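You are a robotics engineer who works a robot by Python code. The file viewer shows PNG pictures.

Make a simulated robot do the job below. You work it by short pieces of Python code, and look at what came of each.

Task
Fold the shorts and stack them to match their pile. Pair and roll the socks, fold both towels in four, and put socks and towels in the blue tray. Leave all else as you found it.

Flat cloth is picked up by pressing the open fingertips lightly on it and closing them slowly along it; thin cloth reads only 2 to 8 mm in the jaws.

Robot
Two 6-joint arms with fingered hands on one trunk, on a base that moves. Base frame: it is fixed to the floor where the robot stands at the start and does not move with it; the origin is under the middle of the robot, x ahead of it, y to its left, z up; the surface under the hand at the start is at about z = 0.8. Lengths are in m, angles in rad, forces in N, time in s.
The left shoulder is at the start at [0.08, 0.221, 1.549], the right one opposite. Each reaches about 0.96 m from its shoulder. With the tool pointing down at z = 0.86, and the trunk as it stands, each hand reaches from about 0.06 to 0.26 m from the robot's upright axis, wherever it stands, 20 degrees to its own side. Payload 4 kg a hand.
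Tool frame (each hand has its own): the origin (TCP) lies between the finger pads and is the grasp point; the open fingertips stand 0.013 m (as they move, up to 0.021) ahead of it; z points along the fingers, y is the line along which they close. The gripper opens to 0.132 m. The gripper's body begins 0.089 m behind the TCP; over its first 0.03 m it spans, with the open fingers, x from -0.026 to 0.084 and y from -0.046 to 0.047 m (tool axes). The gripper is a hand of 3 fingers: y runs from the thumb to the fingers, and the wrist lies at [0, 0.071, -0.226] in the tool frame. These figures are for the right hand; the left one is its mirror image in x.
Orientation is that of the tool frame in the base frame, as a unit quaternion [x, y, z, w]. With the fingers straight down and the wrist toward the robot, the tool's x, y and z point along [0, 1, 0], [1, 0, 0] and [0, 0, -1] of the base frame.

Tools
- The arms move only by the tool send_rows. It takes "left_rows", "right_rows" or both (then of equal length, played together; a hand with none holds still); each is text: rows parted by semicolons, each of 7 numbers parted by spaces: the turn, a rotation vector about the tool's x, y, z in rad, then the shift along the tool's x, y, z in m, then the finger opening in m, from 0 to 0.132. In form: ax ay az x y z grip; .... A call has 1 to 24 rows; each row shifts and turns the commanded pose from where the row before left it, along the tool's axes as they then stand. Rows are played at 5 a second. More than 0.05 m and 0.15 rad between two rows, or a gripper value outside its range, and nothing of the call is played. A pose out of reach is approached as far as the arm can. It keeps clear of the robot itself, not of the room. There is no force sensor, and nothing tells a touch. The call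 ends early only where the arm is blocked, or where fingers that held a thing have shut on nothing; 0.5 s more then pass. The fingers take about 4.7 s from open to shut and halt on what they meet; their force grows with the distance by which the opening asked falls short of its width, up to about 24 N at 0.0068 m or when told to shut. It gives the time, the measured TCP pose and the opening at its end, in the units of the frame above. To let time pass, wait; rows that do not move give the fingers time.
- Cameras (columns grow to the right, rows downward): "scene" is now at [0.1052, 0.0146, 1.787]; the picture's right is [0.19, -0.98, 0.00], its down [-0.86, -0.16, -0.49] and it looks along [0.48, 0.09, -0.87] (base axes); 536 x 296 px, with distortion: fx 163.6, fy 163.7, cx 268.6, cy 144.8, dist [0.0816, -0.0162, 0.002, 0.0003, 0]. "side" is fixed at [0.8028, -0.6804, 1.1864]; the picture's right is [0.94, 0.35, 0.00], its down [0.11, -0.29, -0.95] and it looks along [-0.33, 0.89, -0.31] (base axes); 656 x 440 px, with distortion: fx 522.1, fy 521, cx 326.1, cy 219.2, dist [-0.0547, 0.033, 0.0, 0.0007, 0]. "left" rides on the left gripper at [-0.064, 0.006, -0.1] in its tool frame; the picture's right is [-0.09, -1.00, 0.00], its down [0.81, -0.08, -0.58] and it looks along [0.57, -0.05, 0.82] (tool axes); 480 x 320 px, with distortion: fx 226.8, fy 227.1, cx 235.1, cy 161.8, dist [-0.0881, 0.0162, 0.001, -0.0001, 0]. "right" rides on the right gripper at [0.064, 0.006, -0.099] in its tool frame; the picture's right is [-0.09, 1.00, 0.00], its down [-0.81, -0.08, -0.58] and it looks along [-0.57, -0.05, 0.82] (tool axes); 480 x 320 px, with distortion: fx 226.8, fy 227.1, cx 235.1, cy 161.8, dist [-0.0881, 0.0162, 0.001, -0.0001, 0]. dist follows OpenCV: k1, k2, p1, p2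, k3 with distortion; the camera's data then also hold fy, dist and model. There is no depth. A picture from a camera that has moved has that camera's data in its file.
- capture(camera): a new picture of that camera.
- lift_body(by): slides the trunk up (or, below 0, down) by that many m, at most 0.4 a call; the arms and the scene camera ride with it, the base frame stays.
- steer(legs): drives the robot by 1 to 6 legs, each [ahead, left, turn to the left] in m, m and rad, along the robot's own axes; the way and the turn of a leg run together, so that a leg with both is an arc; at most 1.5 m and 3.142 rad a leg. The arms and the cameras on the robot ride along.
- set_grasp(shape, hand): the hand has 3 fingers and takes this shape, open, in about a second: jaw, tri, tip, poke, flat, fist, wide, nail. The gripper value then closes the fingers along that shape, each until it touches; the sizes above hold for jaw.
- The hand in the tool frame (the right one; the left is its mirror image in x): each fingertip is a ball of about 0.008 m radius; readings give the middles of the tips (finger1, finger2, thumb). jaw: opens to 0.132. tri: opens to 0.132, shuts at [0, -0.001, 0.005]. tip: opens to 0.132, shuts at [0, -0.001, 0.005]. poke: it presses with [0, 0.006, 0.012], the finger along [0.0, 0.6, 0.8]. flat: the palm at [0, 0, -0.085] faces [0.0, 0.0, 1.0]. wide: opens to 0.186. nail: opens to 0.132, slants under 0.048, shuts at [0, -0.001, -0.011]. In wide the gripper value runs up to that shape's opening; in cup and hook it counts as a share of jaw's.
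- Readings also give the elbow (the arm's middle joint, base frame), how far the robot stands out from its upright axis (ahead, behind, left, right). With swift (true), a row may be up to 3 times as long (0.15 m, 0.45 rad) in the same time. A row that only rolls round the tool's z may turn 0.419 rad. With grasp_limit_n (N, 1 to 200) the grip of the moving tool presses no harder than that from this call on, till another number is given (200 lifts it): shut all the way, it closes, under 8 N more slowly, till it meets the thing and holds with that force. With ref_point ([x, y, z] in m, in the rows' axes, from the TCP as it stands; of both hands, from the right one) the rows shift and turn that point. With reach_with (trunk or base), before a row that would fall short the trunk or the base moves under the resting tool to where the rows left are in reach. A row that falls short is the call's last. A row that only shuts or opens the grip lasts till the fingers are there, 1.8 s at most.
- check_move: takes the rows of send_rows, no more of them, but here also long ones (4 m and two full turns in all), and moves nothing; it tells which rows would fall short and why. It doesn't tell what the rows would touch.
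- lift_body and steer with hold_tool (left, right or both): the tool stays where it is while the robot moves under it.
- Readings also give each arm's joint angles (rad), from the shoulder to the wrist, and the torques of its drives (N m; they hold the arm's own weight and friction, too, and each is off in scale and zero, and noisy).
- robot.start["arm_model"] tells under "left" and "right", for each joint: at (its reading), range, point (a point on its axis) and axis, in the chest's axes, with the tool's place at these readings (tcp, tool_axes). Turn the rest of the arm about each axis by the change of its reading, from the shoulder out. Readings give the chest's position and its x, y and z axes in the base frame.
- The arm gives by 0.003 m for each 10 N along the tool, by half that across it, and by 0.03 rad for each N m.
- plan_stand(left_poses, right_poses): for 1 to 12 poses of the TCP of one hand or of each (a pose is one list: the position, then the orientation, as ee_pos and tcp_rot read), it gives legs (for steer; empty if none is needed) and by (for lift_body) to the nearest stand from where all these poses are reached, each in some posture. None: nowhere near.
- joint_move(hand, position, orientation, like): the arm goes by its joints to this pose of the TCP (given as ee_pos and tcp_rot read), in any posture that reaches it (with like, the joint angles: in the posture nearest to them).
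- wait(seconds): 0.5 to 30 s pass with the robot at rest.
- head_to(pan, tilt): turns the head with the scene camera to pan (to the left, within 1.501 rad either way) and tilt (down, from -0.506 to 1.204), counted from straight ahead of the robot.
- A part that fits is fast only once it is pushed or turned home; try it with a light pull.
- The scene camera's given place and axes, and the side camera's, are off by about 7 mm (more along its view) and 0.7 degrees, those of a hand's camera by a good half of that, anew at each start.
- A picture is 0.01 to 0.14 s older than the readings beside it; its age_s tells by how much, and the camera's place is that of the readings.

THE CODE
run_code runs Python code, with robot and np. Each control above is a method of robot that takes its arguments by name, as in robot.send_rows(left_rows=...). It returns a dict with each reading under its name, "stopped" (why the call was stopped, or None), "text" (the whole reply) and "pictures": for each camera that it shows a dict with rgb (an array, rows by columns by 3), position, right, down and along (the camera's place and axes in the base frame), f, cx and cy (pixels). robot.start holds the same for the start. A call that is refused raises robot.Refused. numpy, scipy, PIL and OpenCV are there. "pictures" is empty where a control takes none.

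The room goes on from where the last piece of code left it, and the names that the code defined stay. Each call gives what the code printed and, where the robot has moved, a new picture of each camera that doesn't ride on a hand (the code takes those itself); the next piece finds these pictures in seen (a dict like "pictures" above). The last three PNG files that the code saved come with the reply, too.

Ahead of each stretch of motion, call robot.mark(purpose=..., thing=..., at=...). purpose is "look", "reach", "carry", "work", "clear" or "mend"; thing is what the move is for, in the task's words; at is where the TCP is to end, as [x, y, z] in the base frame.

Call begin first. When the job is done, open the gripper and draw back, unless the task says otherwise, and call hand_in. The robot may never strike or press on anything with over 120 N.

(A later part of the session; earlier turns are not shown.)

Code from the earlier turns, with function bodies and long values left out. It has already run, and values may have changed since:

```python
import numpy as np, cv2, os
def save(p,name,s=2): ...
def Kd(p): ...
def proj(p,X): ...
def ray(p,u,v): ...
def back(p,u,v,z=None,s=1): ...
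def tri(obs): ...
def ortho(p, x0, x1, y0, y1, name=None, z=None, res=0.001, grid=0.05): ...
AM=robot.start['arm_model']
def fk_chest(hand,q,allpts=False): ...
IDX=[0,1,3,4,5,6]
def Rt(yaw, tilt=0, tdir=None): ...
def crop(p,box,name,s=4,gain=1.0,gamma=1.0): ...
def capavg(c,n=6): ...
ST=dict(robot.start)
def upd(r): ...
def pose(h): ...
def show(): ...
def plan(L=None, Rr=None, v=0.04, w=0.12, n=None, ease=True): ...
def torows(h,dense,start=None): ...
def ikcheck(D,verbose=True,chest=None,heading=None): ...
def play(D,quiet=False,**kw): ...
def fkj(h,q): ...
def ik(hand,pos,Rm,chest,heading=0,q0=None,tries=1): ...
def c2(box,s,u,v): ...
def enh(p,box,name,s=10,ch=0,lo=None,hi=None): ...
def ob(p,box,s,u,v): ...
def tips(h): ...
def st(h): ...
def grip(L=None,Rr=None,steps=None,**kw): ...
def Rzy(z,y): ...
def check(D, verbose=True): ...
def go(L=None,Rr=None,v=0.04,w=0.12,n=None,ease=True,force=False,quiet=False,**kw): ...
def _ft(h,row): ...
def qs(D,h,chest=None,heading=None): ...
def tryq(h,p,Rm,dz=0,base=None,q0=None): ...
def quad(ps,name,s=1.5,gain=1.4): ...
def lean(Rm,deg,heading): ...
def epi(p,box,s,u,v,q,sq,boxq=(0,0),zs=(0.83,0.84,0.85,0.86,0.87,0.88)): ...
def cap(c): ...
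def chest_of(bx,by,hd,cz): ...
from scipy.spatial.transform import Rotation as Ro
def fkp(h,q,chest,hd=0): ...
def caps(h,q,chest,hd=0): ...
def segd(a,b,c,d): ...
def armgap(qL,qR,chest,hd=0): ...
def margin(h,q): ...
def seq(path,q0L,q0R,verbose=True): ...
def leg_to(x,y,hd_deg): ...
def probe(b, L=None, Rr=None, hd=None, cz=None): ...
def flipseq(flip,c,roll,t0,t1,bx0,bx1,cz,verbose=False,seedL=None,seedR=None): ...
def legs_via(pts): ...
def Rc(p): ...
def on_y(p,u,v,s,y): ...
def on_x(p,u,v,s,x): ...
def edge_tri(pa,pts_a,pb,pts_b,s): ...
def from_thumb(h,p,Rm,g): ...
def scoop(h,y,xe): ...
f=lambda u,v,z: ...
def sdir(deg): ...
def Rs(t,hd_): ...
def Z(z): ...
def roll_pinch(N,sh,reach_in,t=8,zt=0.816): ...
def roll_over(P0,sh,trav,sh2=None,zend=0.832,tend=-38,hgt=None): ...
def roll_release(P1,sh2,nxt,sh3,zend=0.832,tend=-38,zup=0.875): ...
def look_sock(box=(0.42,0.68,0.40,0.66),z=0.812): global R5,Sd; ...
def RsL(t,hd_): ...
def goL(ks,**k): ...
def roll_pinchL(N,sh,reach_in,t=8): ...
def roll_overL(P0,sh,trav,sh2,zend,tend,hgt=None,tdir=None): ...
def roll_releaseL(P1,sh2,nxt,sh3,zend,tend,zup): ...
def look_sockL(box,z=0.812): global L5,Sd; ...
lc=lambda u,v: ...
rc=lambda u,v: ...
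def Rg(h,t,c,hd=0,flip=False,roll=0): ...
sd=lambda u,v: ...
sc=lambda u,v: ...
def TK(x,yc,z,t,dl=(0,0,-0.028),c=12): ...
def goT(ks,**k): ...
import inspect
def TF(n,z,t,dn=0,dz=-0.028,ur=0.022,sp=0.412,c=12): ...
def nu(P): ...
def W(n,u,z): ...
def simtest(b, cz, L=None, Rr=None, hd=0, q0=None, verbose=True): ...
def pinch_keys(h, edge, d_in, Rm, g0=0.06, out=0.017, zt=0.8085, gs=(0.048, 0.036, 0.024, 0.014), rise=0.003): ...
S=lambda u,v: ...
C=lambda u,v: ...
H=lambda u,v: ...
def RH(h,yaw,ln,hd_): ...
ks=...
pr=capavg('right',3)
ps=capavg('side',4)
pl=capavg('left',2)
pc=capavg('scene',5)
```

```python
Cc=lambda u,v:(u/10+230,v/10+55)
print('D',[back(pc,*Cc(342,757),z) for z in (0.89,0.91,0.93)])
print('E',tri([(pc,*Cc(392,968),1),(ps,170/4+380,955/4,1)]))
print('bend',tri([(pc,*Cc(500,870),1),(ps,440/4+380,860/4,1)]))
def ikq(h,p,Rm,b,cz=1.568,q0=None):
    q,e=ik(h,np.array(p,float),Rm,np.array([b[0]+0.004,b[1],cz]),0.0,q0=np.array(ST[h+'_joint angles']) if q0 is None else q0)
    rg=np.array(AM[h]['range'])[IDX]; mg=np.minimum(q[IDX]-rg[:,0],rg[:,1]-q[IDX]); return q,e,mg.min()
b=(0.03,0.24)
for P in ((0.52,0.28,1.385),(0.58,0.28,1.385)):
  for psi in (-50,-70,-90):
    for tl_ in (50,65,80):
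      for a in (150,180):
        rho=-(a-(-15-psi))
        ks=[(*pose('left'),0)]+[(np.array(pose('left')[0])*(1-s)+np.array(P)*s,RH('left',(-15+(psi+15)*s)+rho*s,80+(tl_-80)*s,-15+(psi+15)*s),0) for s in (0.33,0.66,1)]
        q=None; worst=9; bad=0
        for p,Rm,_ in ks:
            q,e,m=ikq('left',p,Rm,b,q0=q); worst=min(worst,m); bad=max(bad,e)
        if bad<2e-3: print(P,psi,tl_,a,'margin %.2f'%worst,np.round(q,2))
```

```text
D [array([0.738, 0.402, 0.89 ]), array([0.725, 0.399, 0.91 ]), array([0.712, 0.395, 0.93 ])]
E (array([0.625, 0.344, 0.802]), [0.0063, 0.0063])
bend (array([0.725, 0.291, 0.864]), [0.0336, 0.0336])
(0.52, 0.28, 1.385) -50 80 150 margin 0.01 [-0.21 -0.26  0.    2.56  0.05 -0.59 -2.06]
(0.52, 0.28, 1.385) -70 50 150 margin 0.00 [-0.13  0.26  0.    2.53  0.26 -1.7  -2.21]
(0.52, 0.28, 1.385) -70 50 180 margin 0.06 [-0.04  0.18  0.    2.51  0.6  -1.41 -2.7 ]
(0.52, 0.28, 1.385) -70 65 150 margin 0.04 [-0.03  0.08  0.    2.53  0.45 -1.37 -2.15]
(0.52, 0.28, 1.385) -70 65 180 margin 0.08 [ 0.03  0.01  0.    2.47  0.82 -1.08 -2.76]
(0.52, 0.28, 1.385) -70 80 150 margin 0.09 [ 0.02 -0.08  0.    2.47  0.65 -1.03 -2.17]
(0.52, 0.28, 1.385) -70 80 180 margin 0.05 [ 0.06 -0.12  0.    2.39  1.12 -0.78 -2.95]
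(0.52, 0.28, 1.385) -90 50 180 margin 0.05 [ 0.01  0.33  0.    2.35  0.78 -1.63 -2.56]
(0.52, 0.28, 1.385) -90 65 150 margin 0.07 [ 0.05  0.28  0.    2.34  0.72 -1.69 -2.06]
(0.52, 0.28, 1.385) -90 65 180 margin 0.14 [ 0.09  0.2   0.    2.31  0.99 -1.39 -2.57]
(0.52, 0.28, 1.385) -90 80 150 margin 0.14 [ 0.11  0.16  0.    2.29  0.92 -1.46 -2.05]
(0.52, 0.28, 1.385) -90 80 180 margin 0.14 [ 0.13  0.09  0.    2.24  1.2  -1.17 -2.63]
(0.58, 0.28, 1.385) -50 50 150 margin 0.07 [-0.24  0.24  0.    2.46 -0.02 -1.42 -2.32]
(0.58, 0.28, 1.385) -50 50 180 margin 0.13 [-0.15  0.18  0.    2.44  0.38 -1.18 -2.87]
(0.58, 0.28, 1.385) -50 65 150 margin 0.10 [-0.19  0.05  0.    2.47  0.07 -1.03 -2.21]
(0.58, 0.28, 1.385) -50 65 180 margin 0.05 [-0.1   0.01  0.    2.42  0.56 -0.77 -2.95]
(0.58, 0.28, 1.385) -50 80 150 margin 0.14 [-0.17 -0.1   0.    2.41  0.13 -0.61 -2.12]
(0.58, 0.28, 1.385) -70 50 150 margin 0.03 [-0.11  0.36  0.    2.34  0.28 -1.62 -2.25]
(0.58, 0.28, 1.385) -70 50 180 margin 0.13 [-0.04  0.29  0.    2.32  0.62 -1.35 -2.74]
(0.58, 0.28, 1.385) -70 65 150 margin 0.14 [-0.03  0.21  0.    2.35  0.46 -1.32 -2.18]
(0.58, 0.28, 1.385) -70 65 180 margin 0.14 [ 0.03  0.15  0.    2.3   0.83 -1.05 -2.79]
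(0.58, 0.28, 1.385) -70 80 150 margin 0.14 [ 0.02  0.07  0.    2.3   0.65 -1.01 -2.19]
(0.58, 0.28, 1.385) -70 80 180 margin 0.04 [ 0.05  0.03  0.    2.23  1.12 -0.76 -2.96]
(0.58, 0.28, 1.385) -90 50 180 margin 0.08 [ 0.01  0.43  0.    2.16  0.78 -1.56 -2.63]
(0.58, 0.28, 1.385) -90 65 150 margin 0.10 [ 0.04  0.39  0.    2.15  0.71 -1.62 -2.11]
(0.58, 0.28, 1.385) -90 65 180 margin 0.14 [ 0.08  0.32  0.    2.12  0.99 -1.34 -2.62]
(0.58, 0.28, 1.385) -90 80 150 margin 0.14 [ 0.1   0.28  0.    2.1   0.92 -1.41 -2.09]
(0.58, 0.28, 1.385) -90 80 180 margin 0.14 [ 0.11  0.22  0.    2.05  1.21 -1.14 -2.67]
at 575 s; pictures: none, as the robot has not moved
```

```python
P=np.array([0.56,0.29,1.39]); psi=-75; tl_=65; a=175; rho=-(a-(-15-psi)); p0=pose('left')[0]
Lk=[(p0*(1-s)+P*s,RH('left',(-15+(psi+15)*s)+rho*s,80+(tl_-80)*s,-15+(psi+15)*s),0) for s in (0.33,0.66,1)]
Rk=[((0.535,0.0,1.03),RH('right',3,48,35),0.05),((0.52,0.02,1.0),RH('right',6,48,55),0.05),((0.51,0.05,0.97),RH('right',10,52,75),0.05)]
robot.mark(purpose='reach',thing='yellow towel',at=[0.51,0.05,0.97])
D=plan(L=Lk,Rr=Rk,v=0.03,w=0.11); ikcheck(D); ok=check(D); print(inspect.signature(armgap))
if ok:
    play(D); upd(robot.wait(seconds=2.5)); print(ST['left_opening'])
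    ps=capavg('side',3); pl=capavg('left',2); pc=capavg('scene',3); pr=capavg('right',2)
    quad([pl,pr],'a.png',gain=1.2); crop(ps,(200,0,560,330),'b.png',3,1.4); crop(pc,(200,60,340,200),'c.png',7,1.1);
```

```text
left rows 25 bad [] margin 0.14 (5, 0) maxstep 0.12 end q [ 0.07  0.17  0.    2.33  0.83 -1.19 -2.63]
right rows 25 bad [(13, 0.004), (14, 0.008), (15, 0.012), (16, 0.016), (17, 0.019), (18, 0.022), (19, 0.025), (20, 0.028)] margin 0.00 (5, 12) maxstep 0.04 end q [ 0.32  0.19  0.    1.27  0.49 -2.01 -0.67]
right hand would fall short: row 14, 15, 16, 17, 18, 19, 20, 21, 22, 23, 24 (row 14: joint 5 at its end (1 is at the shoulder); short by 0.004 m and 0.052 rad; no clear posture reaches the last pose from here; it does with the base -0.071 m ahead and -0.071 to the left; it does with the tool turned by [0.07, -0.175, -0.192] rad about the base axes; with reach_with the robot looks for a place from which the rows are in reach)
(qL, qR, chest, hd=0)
at 575 s; pictures: scene, side
```

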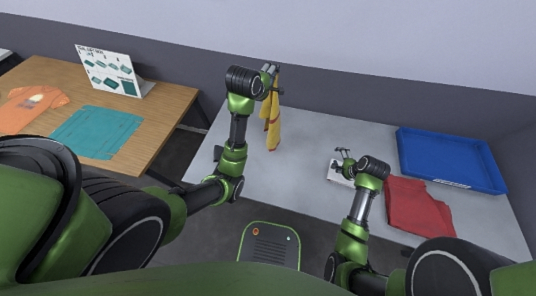

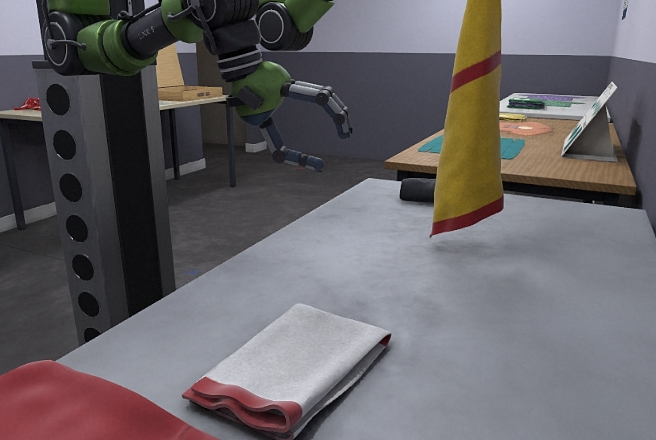

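```python
def RE(yaw,c,tau):  # edge-on: closing direction at heading yaw, tool leaned c toward the left of it, then tau about its own x
    M=lean(Rt(yaw),c,yaw+90); 
    z=M[:,2]*np.cos(np.radians(tau))+M[:,1]*np.sin(np.radians(tau)); x=M[:,0]; y=np.cross(z,x); return np.stack([x,y,z],1)
for b,cz in (((0.03,0.24),1.568),((0.03,0.34),1.568)):
  for P in ((0.52,0.20,0.92),):
    print(b,cz,P)
    for yaw in (20,0,-20,-40):
        s=''
        for c in (40,55,70):
            for tau in (0,15,30):
                q,e,m=ikq('right',P,RE(yaw,c,tau),b,cz); s+=' c%d/t%d:%s'%(c,tau,'%.2f'%m if e<2e-3 else ' -- ')
        print(yaw,s)
```

```text
(0.03, 0.24) 1.568 (0.52, 0.2, 0.92)
20  c40/t0:0.04 c40/t15:0.06 c40/t30:0.24 c55/t0: --  c55/t15:0.11 c55/t30:0.21 c70/t0: --  c70/t15: --  c70/t30:0.24
0  c40/t0:0.02 c40/t15:0.19 c40/t30:0.45 c55/t0:0.08 c55/t15:0.20 c55/t30:0.43 c70/t0: --  c70/t15:0.21 c70/t30:0.37
-20  c40/t0:0.17 c40/t15:0.42 c40/t30:0.74 c55/t0:0.20 c55/t15:0.45 c55/t30:0.78 c70/t0:0.21 c70/t15:0.42 c70/t30:0.72
-40  c40/t0:0.43 c40/t15:0.73 c40/t30:0.95 c55/t0:0.48 c55/t15:0.82 c55/t30:0.91 c70/t0:0.47 c70/t15:0.80 c70/t30:0.93
(0.03, 0.34) 1.568 (0.52, 0.2, 0.92)
20  c40/t0: --  c40/t15: --  c40/t30:0.12 c55/t0: --  c55/t15:0.06 c55/t30:0.09 c70/t0: --  c70/t15: --  c70/t30: -- 
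0  c40/t0: --  c40/t15:0.06 c40/t30:0.28 c55/t0:0.02 c55/t15:0.06 c55/t30:0.24 c70/t0: --  c70/t15:0.16 c70/t30:0.19
-20  c40/t0:0.02 c40/t15:0.24 c40/t30:0.53 c55/t0:0.04 c55/t15:0.24 c55/t30:0.51 c70/t0:0.10 c70/t15:0.21 c70/t30:0.44
-40  c40/t0:0.22 c40/t15:0.50 c40/t30:0.86 c55/t0:0.25 c55/t15:0.54 c55/t30:0.89 c70/t0:0.24 c70/t15:0.50 c70/t30:0.85
at 575 s; pictures: none, as the robot has not moved
```

```python
P=np.array([0.56,0.29,1.39]); psi=-90; tl_=65; a=190; rho=-(a-(-15-psi)); p0=pose('left')[0]
Lk=[(p0*(1-s)+P*s,RH('left',(-15+(psi+15)*s)+rho*s,80+(tl_-80)*s,-15+(psi+15)*s),0) for s in (0.33,0.66,1)]
Rk=[((0.535,0.0,1.03),RE(-2,25,42),0.05),((0.52,0.02,1.0),RE(-4,40,30),0.05),((0.51,0.05,0.965),RE(-6,54,20),0.05)]
robot.mark(purpose='reach',thing='yellow towel',at=[0.51,0.05,0.965])
D=plan(L=Lk,Rr=Rk,v=0.03,w=0.125); ikcheck(D); ok=check(D)
if ok:
    play(D); upd(robot.wait(seconds=2.5)); print(ST['left_opening'])
    ps=capavg('side',3); pl=capavg('left',2); pc=capavg('scene',3); pr=capavg('right',2)
    quad([pl,pr],'a.png',gain=1.2); crop(ps,(200,0,560,330),'b.png',3,1.4); crop(pc,(200,60,340,200),'c.png',7,1.1);
```

```text
left rows 23 bad [] margin 0.15 (5, 0) maxstep 0.13 end q [ 0.12  0.29  0.    2.15  1.12 -1.32 -2.79]
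right rows 23 bad [(17, 0.003), (18, 0.005), (19, 0.006), (20, 0.007), (21, 0.008), (22, 0.008)] margin 0.00 (5, 16) maxstep 0.05 end q [ 0.4   0.09  0.    1.31  0.78 -2.01 -0.35]
right hand would fall short: row 19 (row 19: joint 5 at its end (1 is at the shoulder); short by 0.005 m and 0.035 rad; no clear posture reaches the last pose from here; it does with the base -0.071 m ahead and -0.071 to the left; it does with the tool turned by [0.157, -0.175, -0.105] rad about the base axes; with reach_with the robot looks for a place from which the rows are in reach)
at 576 s; pictures: scene, side
```

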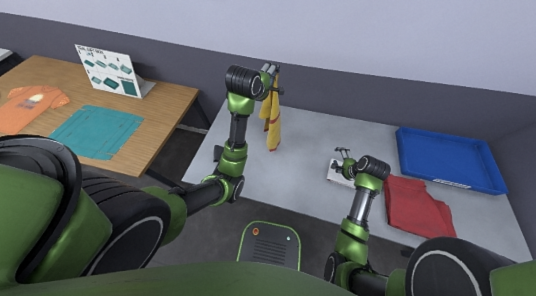

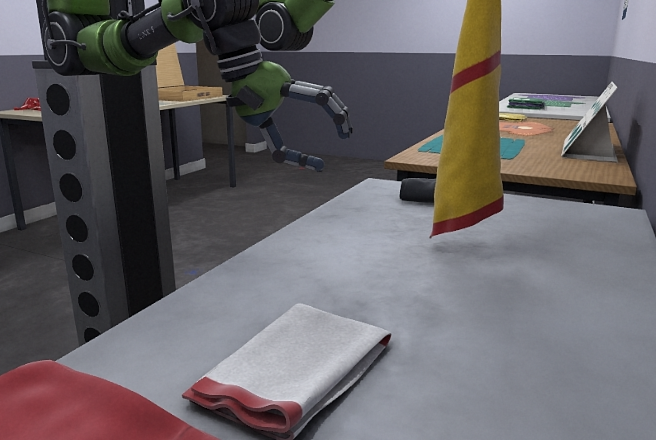

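```python
Rk=[((0.535,0.0,1.03),RE(-3,24,46),0.05),((0.52,0.03,0.995),RE(-6,38,37),0.05),((0.50,0.07,0.955),RE(-10,52,26),0.05)]
robot.mark(purpose='reach',thing='yellow towel',at=[0.50,0.07,0.955])
D=plan(L=Lk,Rr=Rk,v=0.03,w=0.125); ikcheck(D); ok=check(D)
if ok:
    play(D); upd(robot.wait(seconds=2.5)); print(ST['left_opening'])
    ps=capavg('side',3); pl=capavg('left',2); pc=capavg('scene',3); pr=capavg('right',2)
    quad([pl,pr],'a.png',gain=1.2); crop(ps,(200,0,560,330),'b.png',3,1.4); crop(pc,(200,60,340,200),'c.png',7,1.1);
```

```text
left rows 23 bad [] margin 0.15 (5, 0) maxstep 0.13 end q [ 0.12  0.29  0.    2.15  1.12 -1.32 -2.79]
right rows 23 bad [] margin 0.15 (5, 22) maxstep 0.04 end q [ 0.37 -0.06  0.    1.46  0.82 -1.85 -0.25]
check ok
left err [ 0.  0. -0.] rot 0.007
right err [0.    0.001 0.   ] rot 0.005
left [0.56 0.29 1.39] z [ 0.01 -0.91 -0.42] y [-0.91  0.17 -0.39] open 0.004 q [ 0.12  0.28  0.    2.18  1.12 -1.31 -2.79]
right [0.5   0.07  0.955] z [ 0.56  0.62 -0.55] y [ 0.82 -0.5   0.27] open 0.0488 q [ 0.37 -0.07  0.    1.48  0.83 -1.86 -0.26]
base [0.0286, 0.2424, 0.002] chest [0.0326, 0.2403, 1.5681] t 580.7 stopped None
0.004
at 584 s; pictures: scene, side, a.png, b.png, c.png
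```

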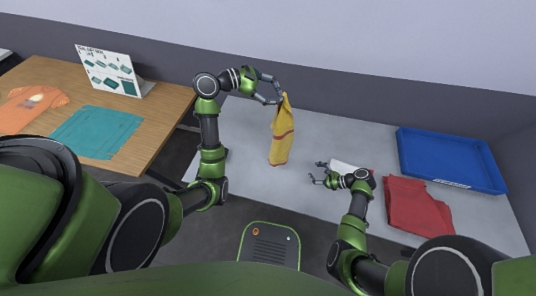

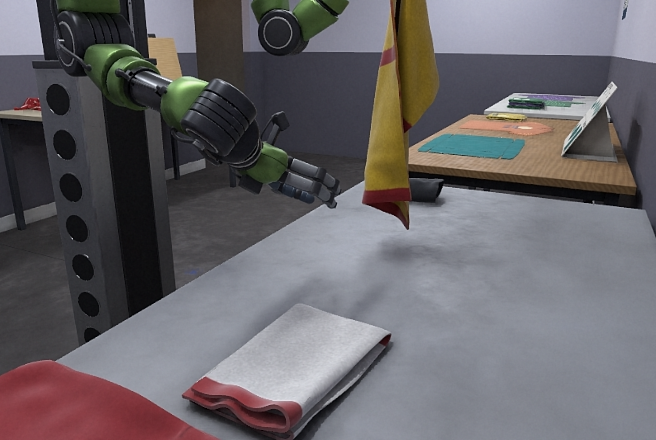

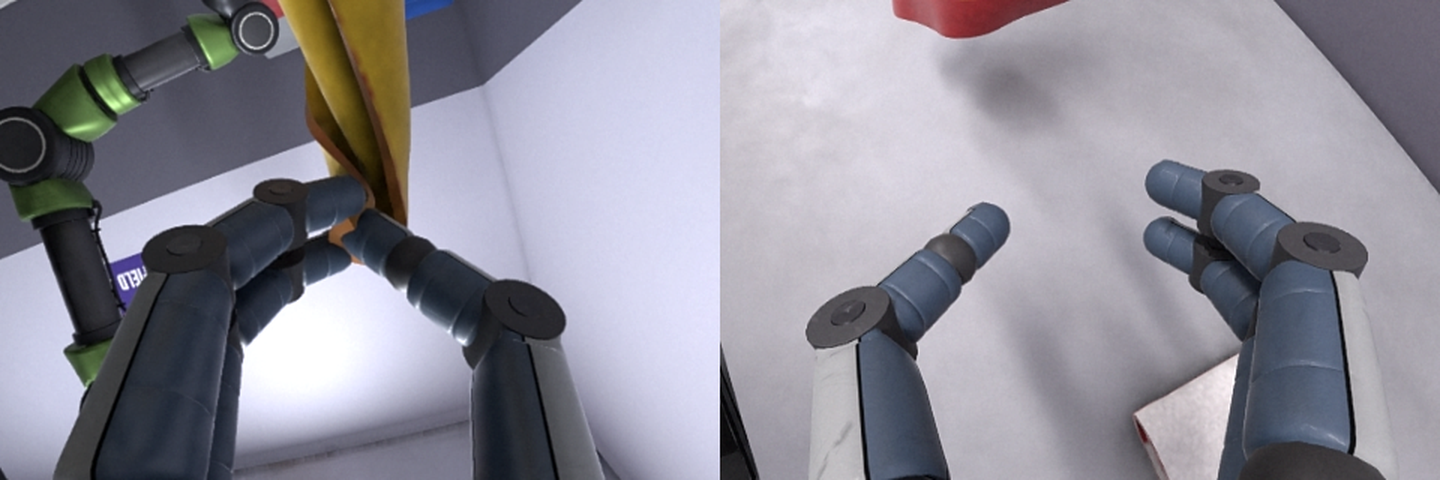

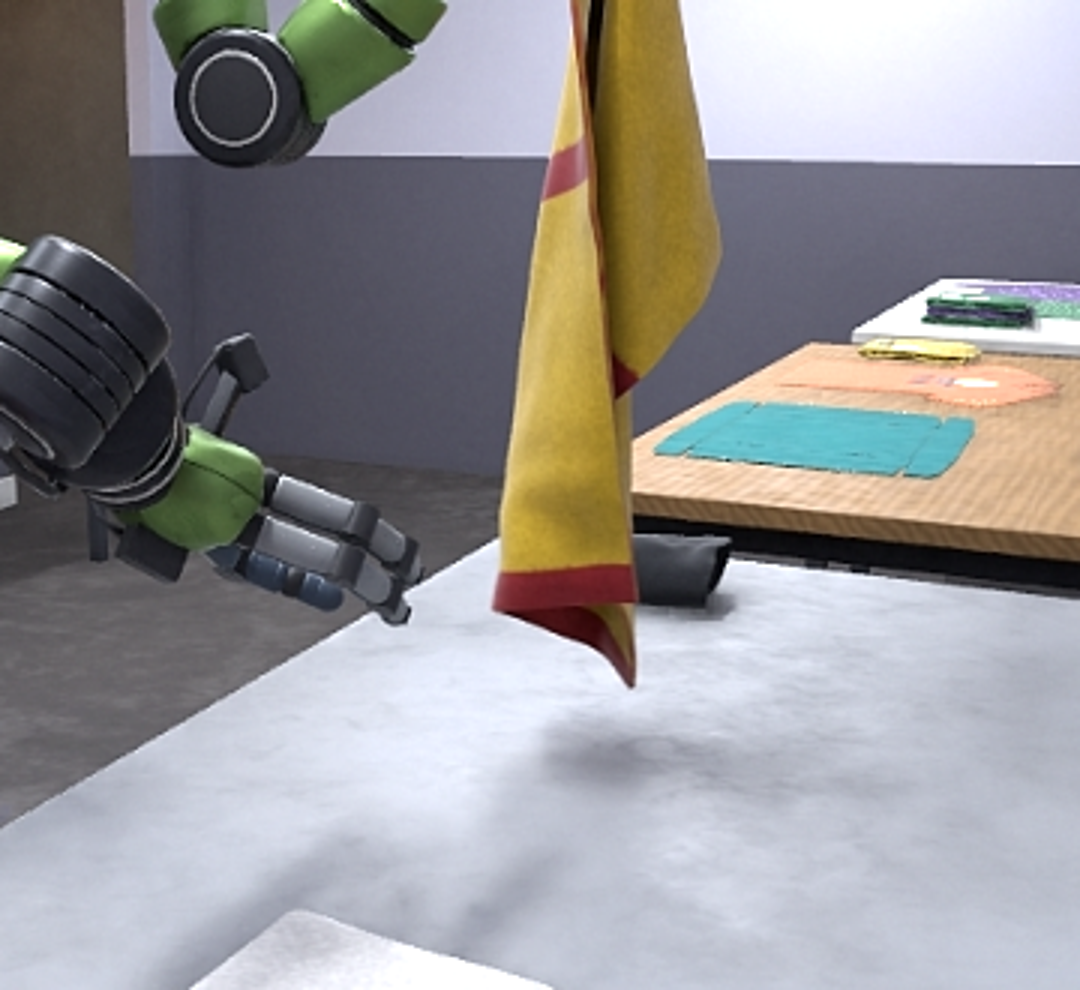

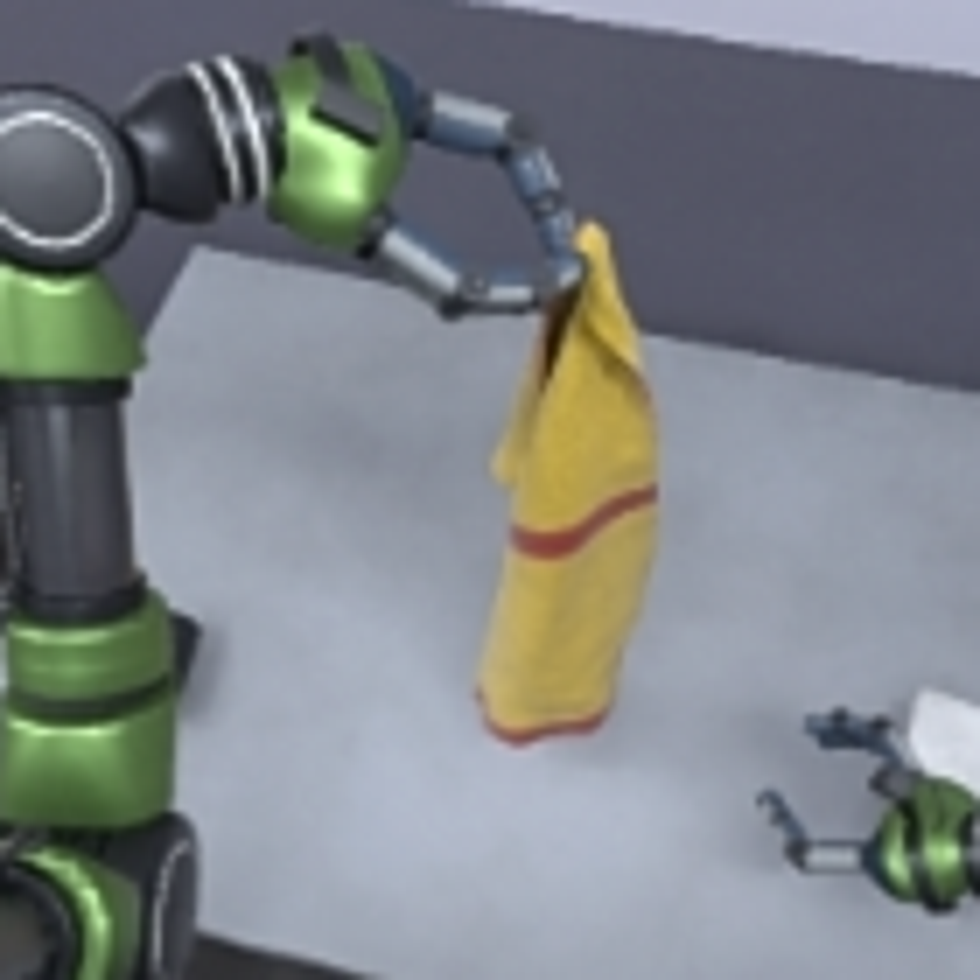

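```python
A=[cap('side') for i in range(6)]
print([np.abs(a['rgb'][150:240,350:420].astype(int)-A[0]['rgb'][150:240,350:420]).mean().round(1) for a in A])
ps=capavg('side',3); pc=capavg('scene',8); pr=capavg('right',3)
crop(ps,(340,150,440,250),'a.png',10,1.5); crop(pc,(255,135,305,180),'b.png',20,1.1); crop(pr,(90,0,260,70),'c.png',7,1.0); print(ST['left_opening'])
```

```text
[np.float64(0.0), np.float64(1.2), np.float64(1.2), np.float64(1.2), np.float64(1.1), np.float64(1.1)]
0.004
at 586 s; pictures: a.png, b.png, c.png
```

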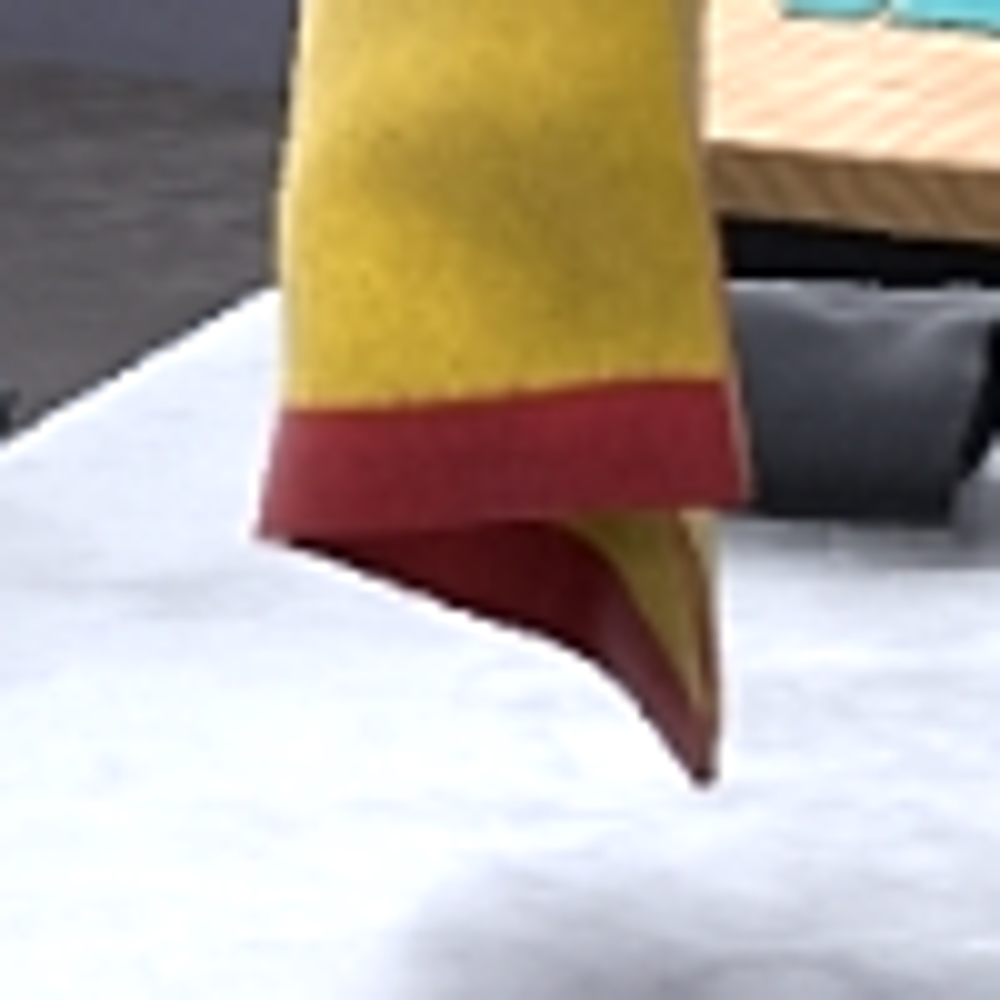

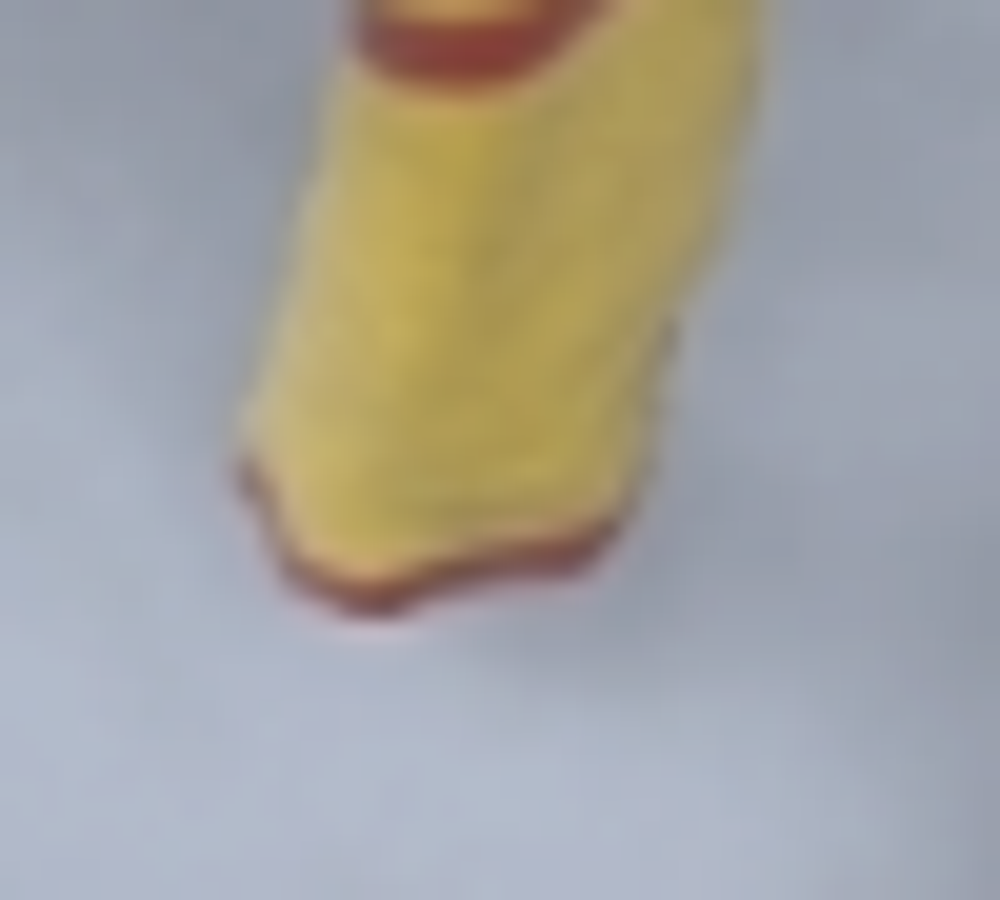

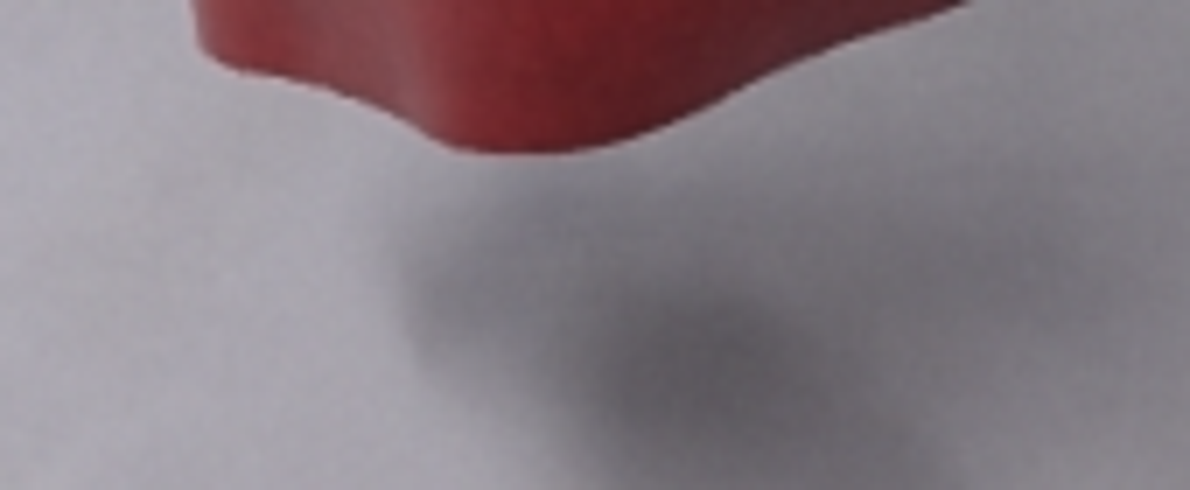

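```python
S=lambda u,v:(ps,u/10+340,v/10+150,1); C=lambda u,v:(pc,u/20+255,v/20+135,1)
# head camera offset check on the right fingertips
tp=tips('right'); print('tips in scene',proj(pc,tp).round(1),'side',proj(ps,tp).round(1))
for nm,a,b_ in (('D',S(750,500),C(675,355)),('D2',S(750,500),C(655,470)),('bend',S(520,522),C(625,525)),('bend2',S(420,530),C(585,575)),('near',S(258,535),C(375,615)),('E',S(705,785),C(240,480))):
    print(nm,tri([a,b_]))
for z in (0.90,0.915,0.93,0.945): print(z,back(ps,415,200,z),'scene px',((proj(pc,back(ps,415,200,z)[None])[0]-[255,135])*20).round(),'hand',proj(pr,back(ps,415,200,z)[None])[0].round(),'dist to clamp',np.linalg.norm(back(ps,415,200,z)-pose('left')[0]).round(3))
crop(pc,(300,150,345,195),'b.png',20,1.1);
```

```text
tips in scene [[316.5 162.7]
 [318.3 164.9]
 [310.1 173.5]] side [[337.7 188.6]
 [333.2 202.7]
 [310.5 197.8]]
D (array([0.61 , 0.223, 0.91 ]), [0.0147, 0.0147])
D2 (array([0.593, 0.228, 0.901]), [0.0317, 0.0317])
bend (array([0.561, 0.231, 0.898]), [0.0188, 0.0188])
bend2 (array([0.542, 0.24 , 0.893]), [0.0161, 0.0161])
near (array([0.508, 0.295, 0.878]), [0.001, 0.001])
E (array([0.582, 0.354, 0.81 ]), [0.0094, 0.0094])
0.9 [0.612 0.283 0.9  ] scene px [473. 286.] hand [205. -19.] dist to clamp 0.493
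0.915 [0.622 0.232 0.915] scene px [643. 263.] hand [238.  -7.] dist to clamp 0.482
0.93 [0.632 0.182 0.93 ] scene px [817. 239.] hand [279.   8.] dist to clamp 0.478
0.945 [0.642 0.132 0.945] scene px [997. 215.] hand [328.  28.] dist to clamp 0.479
at 586 s; pictures: b.png
```

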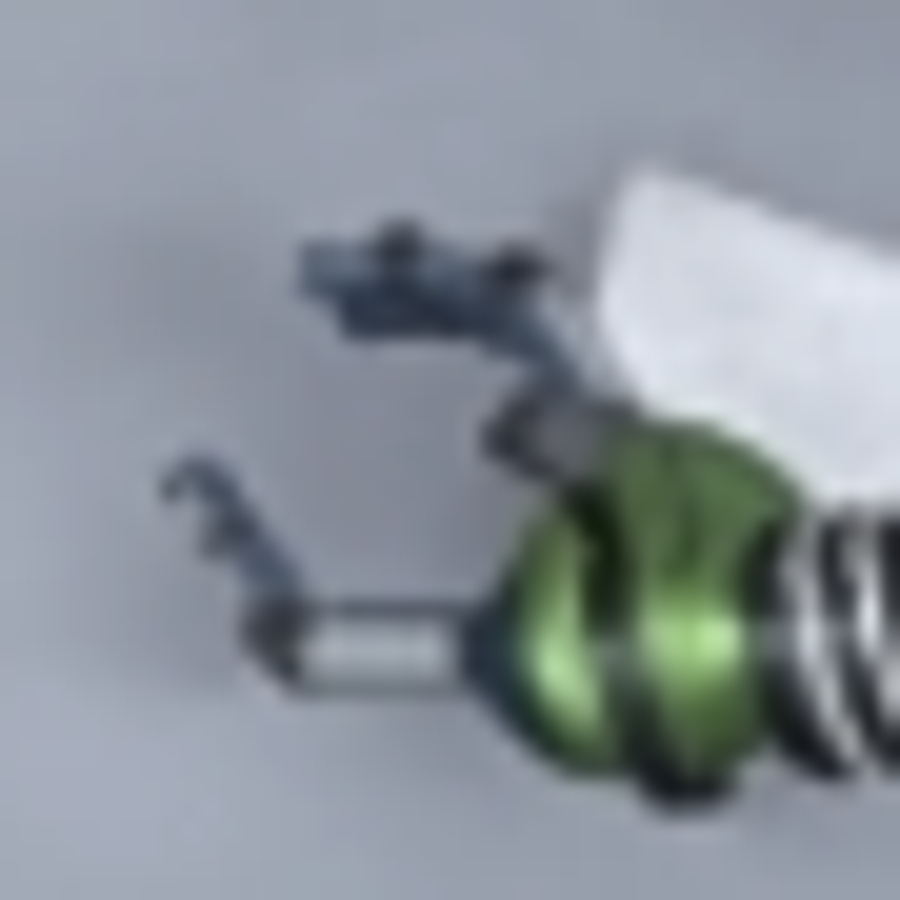

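```python
b=(0.0286,0.2424)
res=[]
for P in ((0.46,0.30,1.40),(0.50,0.30,1.40),(0.50,0.36,1.40),(0.46,0.36,1.40),(0.52,0.26,1.40),(0.44,0.26,1.40)):
    best=None
    for a in (215,225,235,245):
        bb=None
        for psi in (-110,-120,-130,-140):
            for tl_ in (60,70,80):
                rho=-(a-(-15-psi)); q,e,m=ikq('left',P,RH('left',psi+rho,tl_,psi),b)
                if e<2e-3 and m>0.04 and (bb is None or m>bb[0]): bb=(round(m,2),a,psi,tl_,np.round(q,2))
        if bb: best=bb
    if best is None: print(P,'none'); continue
    dl=np.radians(-(best[1]-190)); Dp=np.array(P)+Ro.from_euler('z',dl).apply([0.062,-0.065,-0.475])
    hr=None
    for yaw in (-10,0,10,20,30,40):
        for c in (45,55,65):
            q,e,m=ikq('right',Dp+[0,0.01,0.02],RE(yaw,c,0),b)
            if e<2e-3 and m>0.03: hr=(yaw,c,round(m,2))
    print(P,best,'D',Dp.round(3),'right',hr,'cross',None if hr is None else hr[0]+5+best[1]-190)
```

```text
(0.46, 0.3, 1.4) (np.float64(0.15), 235, -140, 80, array([ 0.07,  0.42,  0.  ,  1.79,  1.82, -1.75, -2.85])) D [0.458 0.21  0.925] right (-10, 65, np.float64(0.04)) cross 40
(0.5, 0.3, 1.4) (np.float64(0.09), 235, -140, 80, array([ 0.07,  0.51,  0.  ,  1.63,  1.8 , -1.76, -2.91])) D [0.498 0.21  0.925] right (10, 65, np.float64(0.08)) cross 60
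(0.5, 0.36, 1.4) (np.float64(0.1), 235, -140, 80, array([ 0.18,  0.53,  0.  ,  1.6 ,  1.86, -1.86, -2.9 ])) D [0.498 0.27  0.925] right (30, 45, np.float64(0.11)) cross 80
(0.46, 0.36, 1.4) (np.float64(0.16), 235, -140, 80, array([ 0.19,  0.44,  0.  ,  1.76,  1.89, -1.85, -2.83])) D [0.458 0.27  0.925] right (20, 65, np.float64(0.08)) cross 70
(0.52, 0.26, 1.4) (np.float64(0.04), 235, -140, 80, array([-0.01,  0.56,  0.  ,  1.55,  1.75, -1.71, -2.96])) D [0.518 0.17  0.925] right (30, 45, np.float64(0.06)) cross 80
(0.44, 0.26, 1.4) (np.float64(0.17), 235, -140, 80, array([-0.01,  0.37,  0.  ,  1.87,  1.77, -1.68, -2.83])) D [0.438 0.17  0.925] right None cross None
at 586 s; pictures: none, as the robot has not moved
```

```python
P=np.array([0.505,0.35,1.41]); psi=-132; tl_=76; a=230; rho=-(a-(-15-psi))
RG=RE(20,52,2); Dg=P+Ro.from_euler('z',np.radians(-40)).apply([0.062,-0.065,-0.475]); print(Dg)
pre=Dg+[0,0,0.02]-RG[:,2]*0.06
robot.mark(purpose='reach',thing='yellow towel',at=list(pre))
D=plan(L=[(P,RH('left',psi+rho,tl_,psi),0)],Rr=[(pre,RG,0.055)],v=0.018,w=0.075); ikcheck(D); ok=check(D)
if ok:
    play(D); upd(robot.wait(seconds=2.0)); print(ST['left_opening'])
    ps=capavg('side',3); pl=capavg('left',2); pc=capavg('scene',3); pr=capavg('right',2)
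    save(pr,'a.png',2); crop(ps,(260,80,460,280),'b.png',5,1.4); crop(pc,(230,110,330,200),'c.png',10,1.1);
```

```text
[0.511 0.26  0.935]
left rows 13 bad [] margin 0.08 (6, 11) maxstep 0.07 end q [ 0.2   0.51  0.    1.71  1.8  -1.77 -2.92]
right rows 13 bad [(4, 0.009), (5, 0.019), (6, 0.028), (7, 0.037), (8, 0.045), (9, 0.051), (10, 0.056), (11, 0.057)] margin 0.00 (5, 4) maxstep 0.11 end q [-0.08  0.53  0.    0.77  0.58 -2.01 -0.47]
right hand would fall short: row 5, 6, 7, 8, 9, 10, 11, 12, 13 (row 5: joint 5 at its end (1 is at the shoulder); short by 0.008 m and 0.052 rad; no clear posture reaches the last pose from here; it does with the base 0.212 m ahead and -0.212 to the left; it does with the tool turned by [0.105, -0.297, -0.419] rad about the base axes; with reach_with the robot looks for a place from which the rows are in reach)
at 586 s; pictures: scene, side
```

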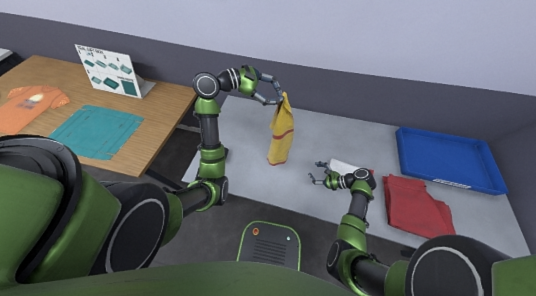

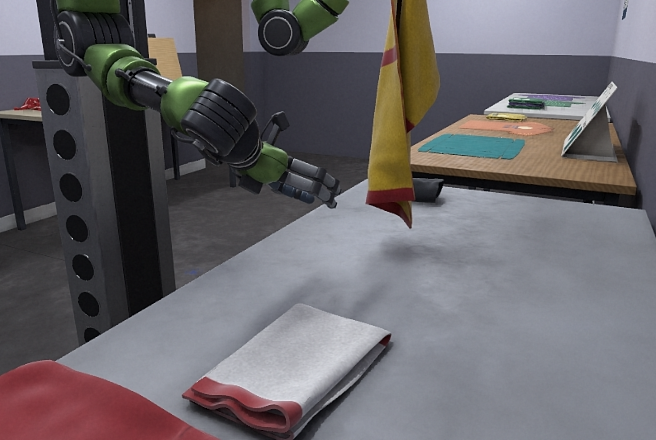

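```python
fd=np.array([np.cos(np.radians(-45)),np.sin(np.radians(-45)),0])
out=[]
q0=np.array(ST['right_joint angles'])
for x in (0.46,0.50,0.54):
  for y in (0.24,0.29,0.34):
    for z in (0.915,0.94):
      best=None
      for yaw in (-5,5,15,25):
        for c in (40,50,60):
            ms=[]
            for off in (fd*0.035,-fd*0.025):
                q,e,m=ikq('right',np.array([x,y,z+0.02])+off,RE(yaw,c,0),b); ms.append(m if e<1e-3 else -1)
            if min(ms)>0.025: 
                if best is None or yaw>best[0] or min(ms)>best[2]: best=(yaw,c,round(min(ms),2))
      print((x,y,z),best)
```

```text
(0.46, 0.24, 0.915) (-5, 60, np.float64(0.03))
(0.46, 0.24, 0.94) None
(0.46, 0.29, 0.915) (5, 60, np.float64(0.05))
(0.46, 0.29, 0.94) (-5, 60, np.float64(0.06))
(0.46, 0.34, 0.915) (15, 50, np.float64(0.08))
(0.46, 0.34, 0.94) (15, 60, np.float64(0.03))
(0.5, 0.24, 0.915) (-5, 60, np.float64(0.08))
(0.5, 0.24, 0.94) None
(0.5, 0.29, 0.915) (5, 50, np.float64(0.09))
(0.5, 0.29, 0.94) (5, 60, np.float64(0.04))
(0.5, 0.34, 0.915) (15, 40, np.float64(0.11))
(0.5, 0.34, 0.94) (15, 50, np.float64(0.06))
(0.54, 0.24, 0.915) (5, 40, np.float64(0.04))
(0.54, 0.24, 0.94) (-5, 60, np.float64(0.07))
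(0.54, 0.29, 0.915) (5, 40, np.float64(0.12))
(0.54, 0.29, 0.94) (5, 50, np.float64(0.07))
(0.54, 0.34, 0.915) (-5, 50, np.float64(0.3))
(0.54, 0.34, 0.94) (5, 40, np.float64(0.13))
at 586 s; pictures: none, as the robot has not moved
```

```python
P=np.array([0.475,0.425,1.397]); psi=-130; tl_=77; a=230; rho=-(a-(-15-psi))
RG=RE(10,50,3); Dg=P+Ro.from_euler('z',np.radians(-40)).apply([0.062,-0.065,-0.475]); print(Dg)
pre=Dg+[0,0,0.015]+np.array([0.02,-0.05,0])
robot.mark(purpose='reach',thing='yellow towel',at=list(pre))
pm=(pose('left')[0]+P)/2
D=plan(L=[(pm,RH('left',-110-105,71,-110),0),(P,RH('left',psi+rho,tl_,psi),0)],Rr=[((0.50,0.17,0.945),RE(0,51,16),0.055),(pre,RG,0.055)],v=0.02,w=0.075); ikcheck(D); ok=check(D)
if ok:
    play(D); upd(robot.wait(seconds=2.0)); print(ST['left_opening'])
    ps=capavg('side',3); pl=capavg('left',2); pc=capavg('scene',3); pr=capavg('right',2)
    save(pr,'a.png',2); crop(ps,(260,80,460,280),'b.png',5,1.4); crop(pc,(210,110,310,200),'c.png',10,1.1);
```

```text
[0.481 0.335 0.922]
left rows 12 bad [] margin 0.08 (6, 11) maxstep 0.08 end q [ 0.37  0.45  0.    1.74  1.92 -1.87 -2.92]
right rows 12 bad [] margin 0.06 (5, 9) maxstep 0.11 end q [-0.21  0.41  0.    0.79  0.75 -1.94 -0.27]
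check ok
left err [-0.     0.002  0.   ] rot 0.005
right err [-0.     0.001 -0.001] rot 0.007
left [0.475 0.427 1.397] z [-0.63 -0.74 -0.23] y [-0.63  0.66 -0.41] open 0.004 q [ 0.37  0.45  0.    1.77  1.92 -1.87 -2.9 ]
right [0.501 0.286 0.936] z [-0.08  0.76 -0.65] y [0.99 0.13 0.03] open 0.0536 q [-0.21  0.39  0.    0.84  0.75 -1.95 -0.25]
base [0.0285, 0.2424, 0.002] chest [0.0334, 0.2414, 1.5681] t 589.1 stopped None
0.004
at 592 s; pictures: scene, side, a.png, b.png, c.png
```

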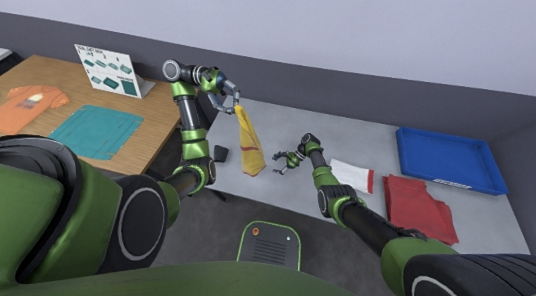

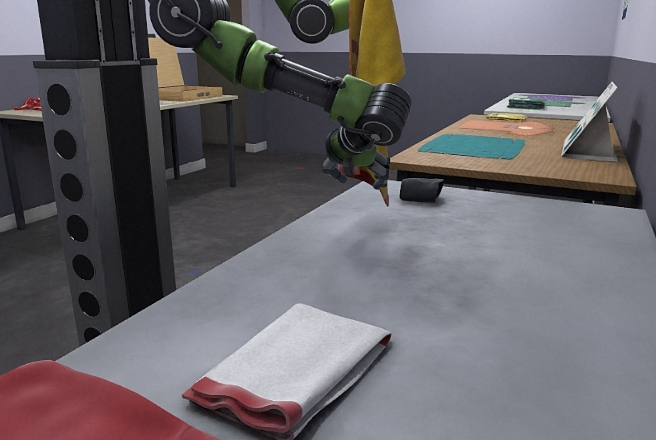

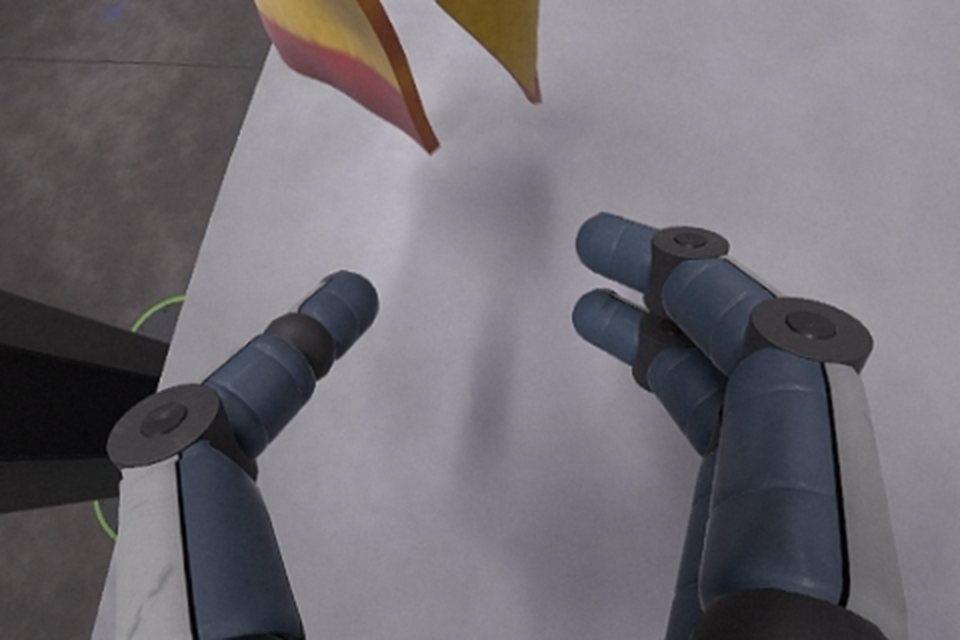

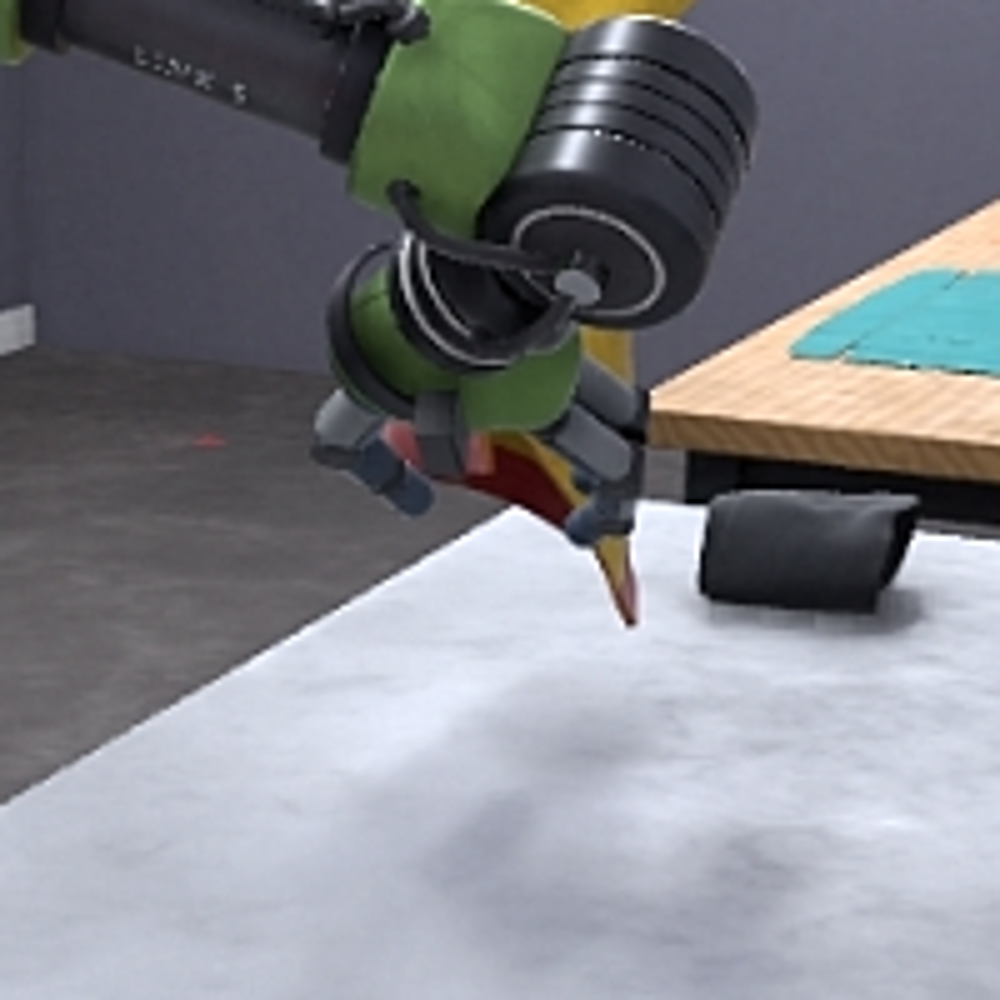

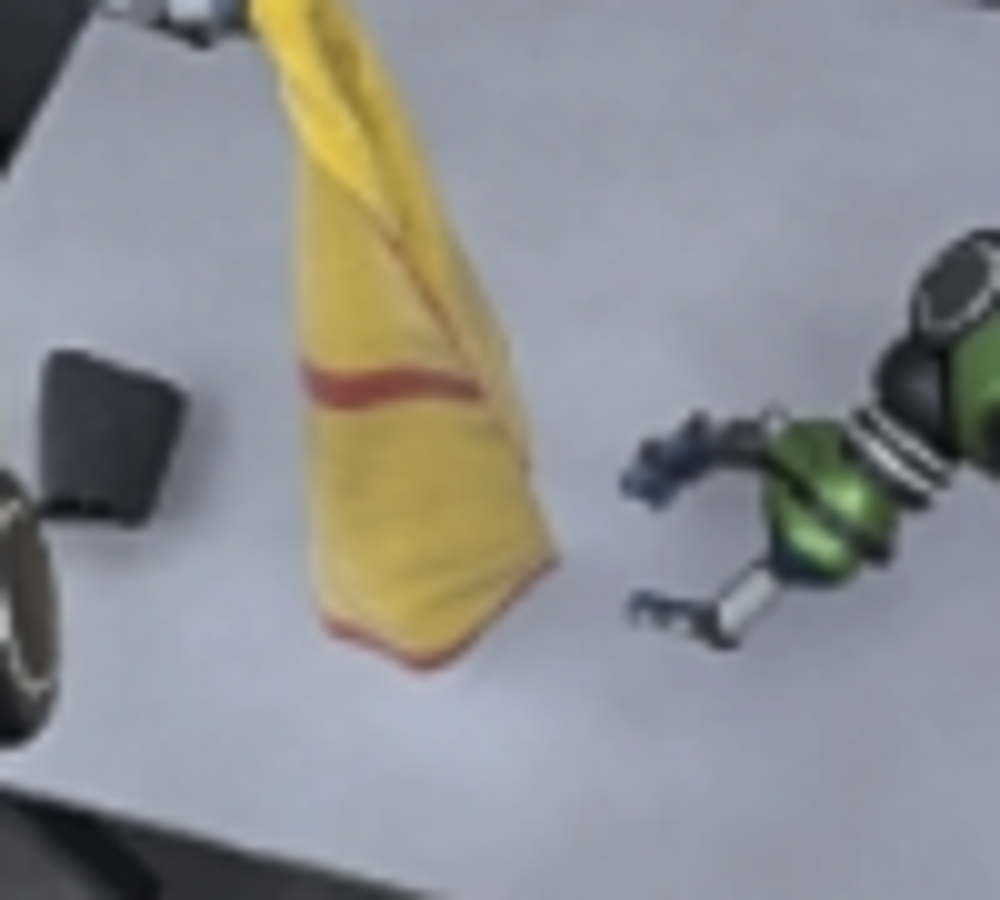

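```python
pr2=capavg('right',2); print(np.abs(pr2['rgb'][:90,120:280].astype(int)-pr['rgb'][:90,120:280]).mean())
Dp,e=tri([(pr,434/2,153/2,1),(ps,490/5+260,475/5+80,1),(pc,560/10+210,565/10+110,1)]); print(Dp,e)
print(tri([(pr,434/2,153/2,1),(ps,490/5+260,475/5+80,1)]))
Bd,e=tri([(pr,295/2,72/2,1),(pc,430/10+210,675/10+110,1)]); print(Bd,e)
f=(Dp-Bd); print(np.degrees(np.arctan2(f[1],f[0])))
for z in (0.95,0.97): print(back(pr,398/2,65/2,z),back(pr,370/2,3/2,z))
save(pr2,'a.png',2)
```

```text
18.16148148148148
[0.479 0.338 0.925] [0.0051, 0.0018, 0.0038]
(array([0.481, 0.339, 0.926]), [0.0033, 0.0033])
[0.41  0.401 0.893] [0.0027, 0.0027]
-42.42092254889902
[0.475 0.351 0.95 ] [0.464 0.375 0.95 ]
[0.482 0.332 0.97 ] [0.472 0.351 0.97 ]
at 592 s; pictures: a.png
```

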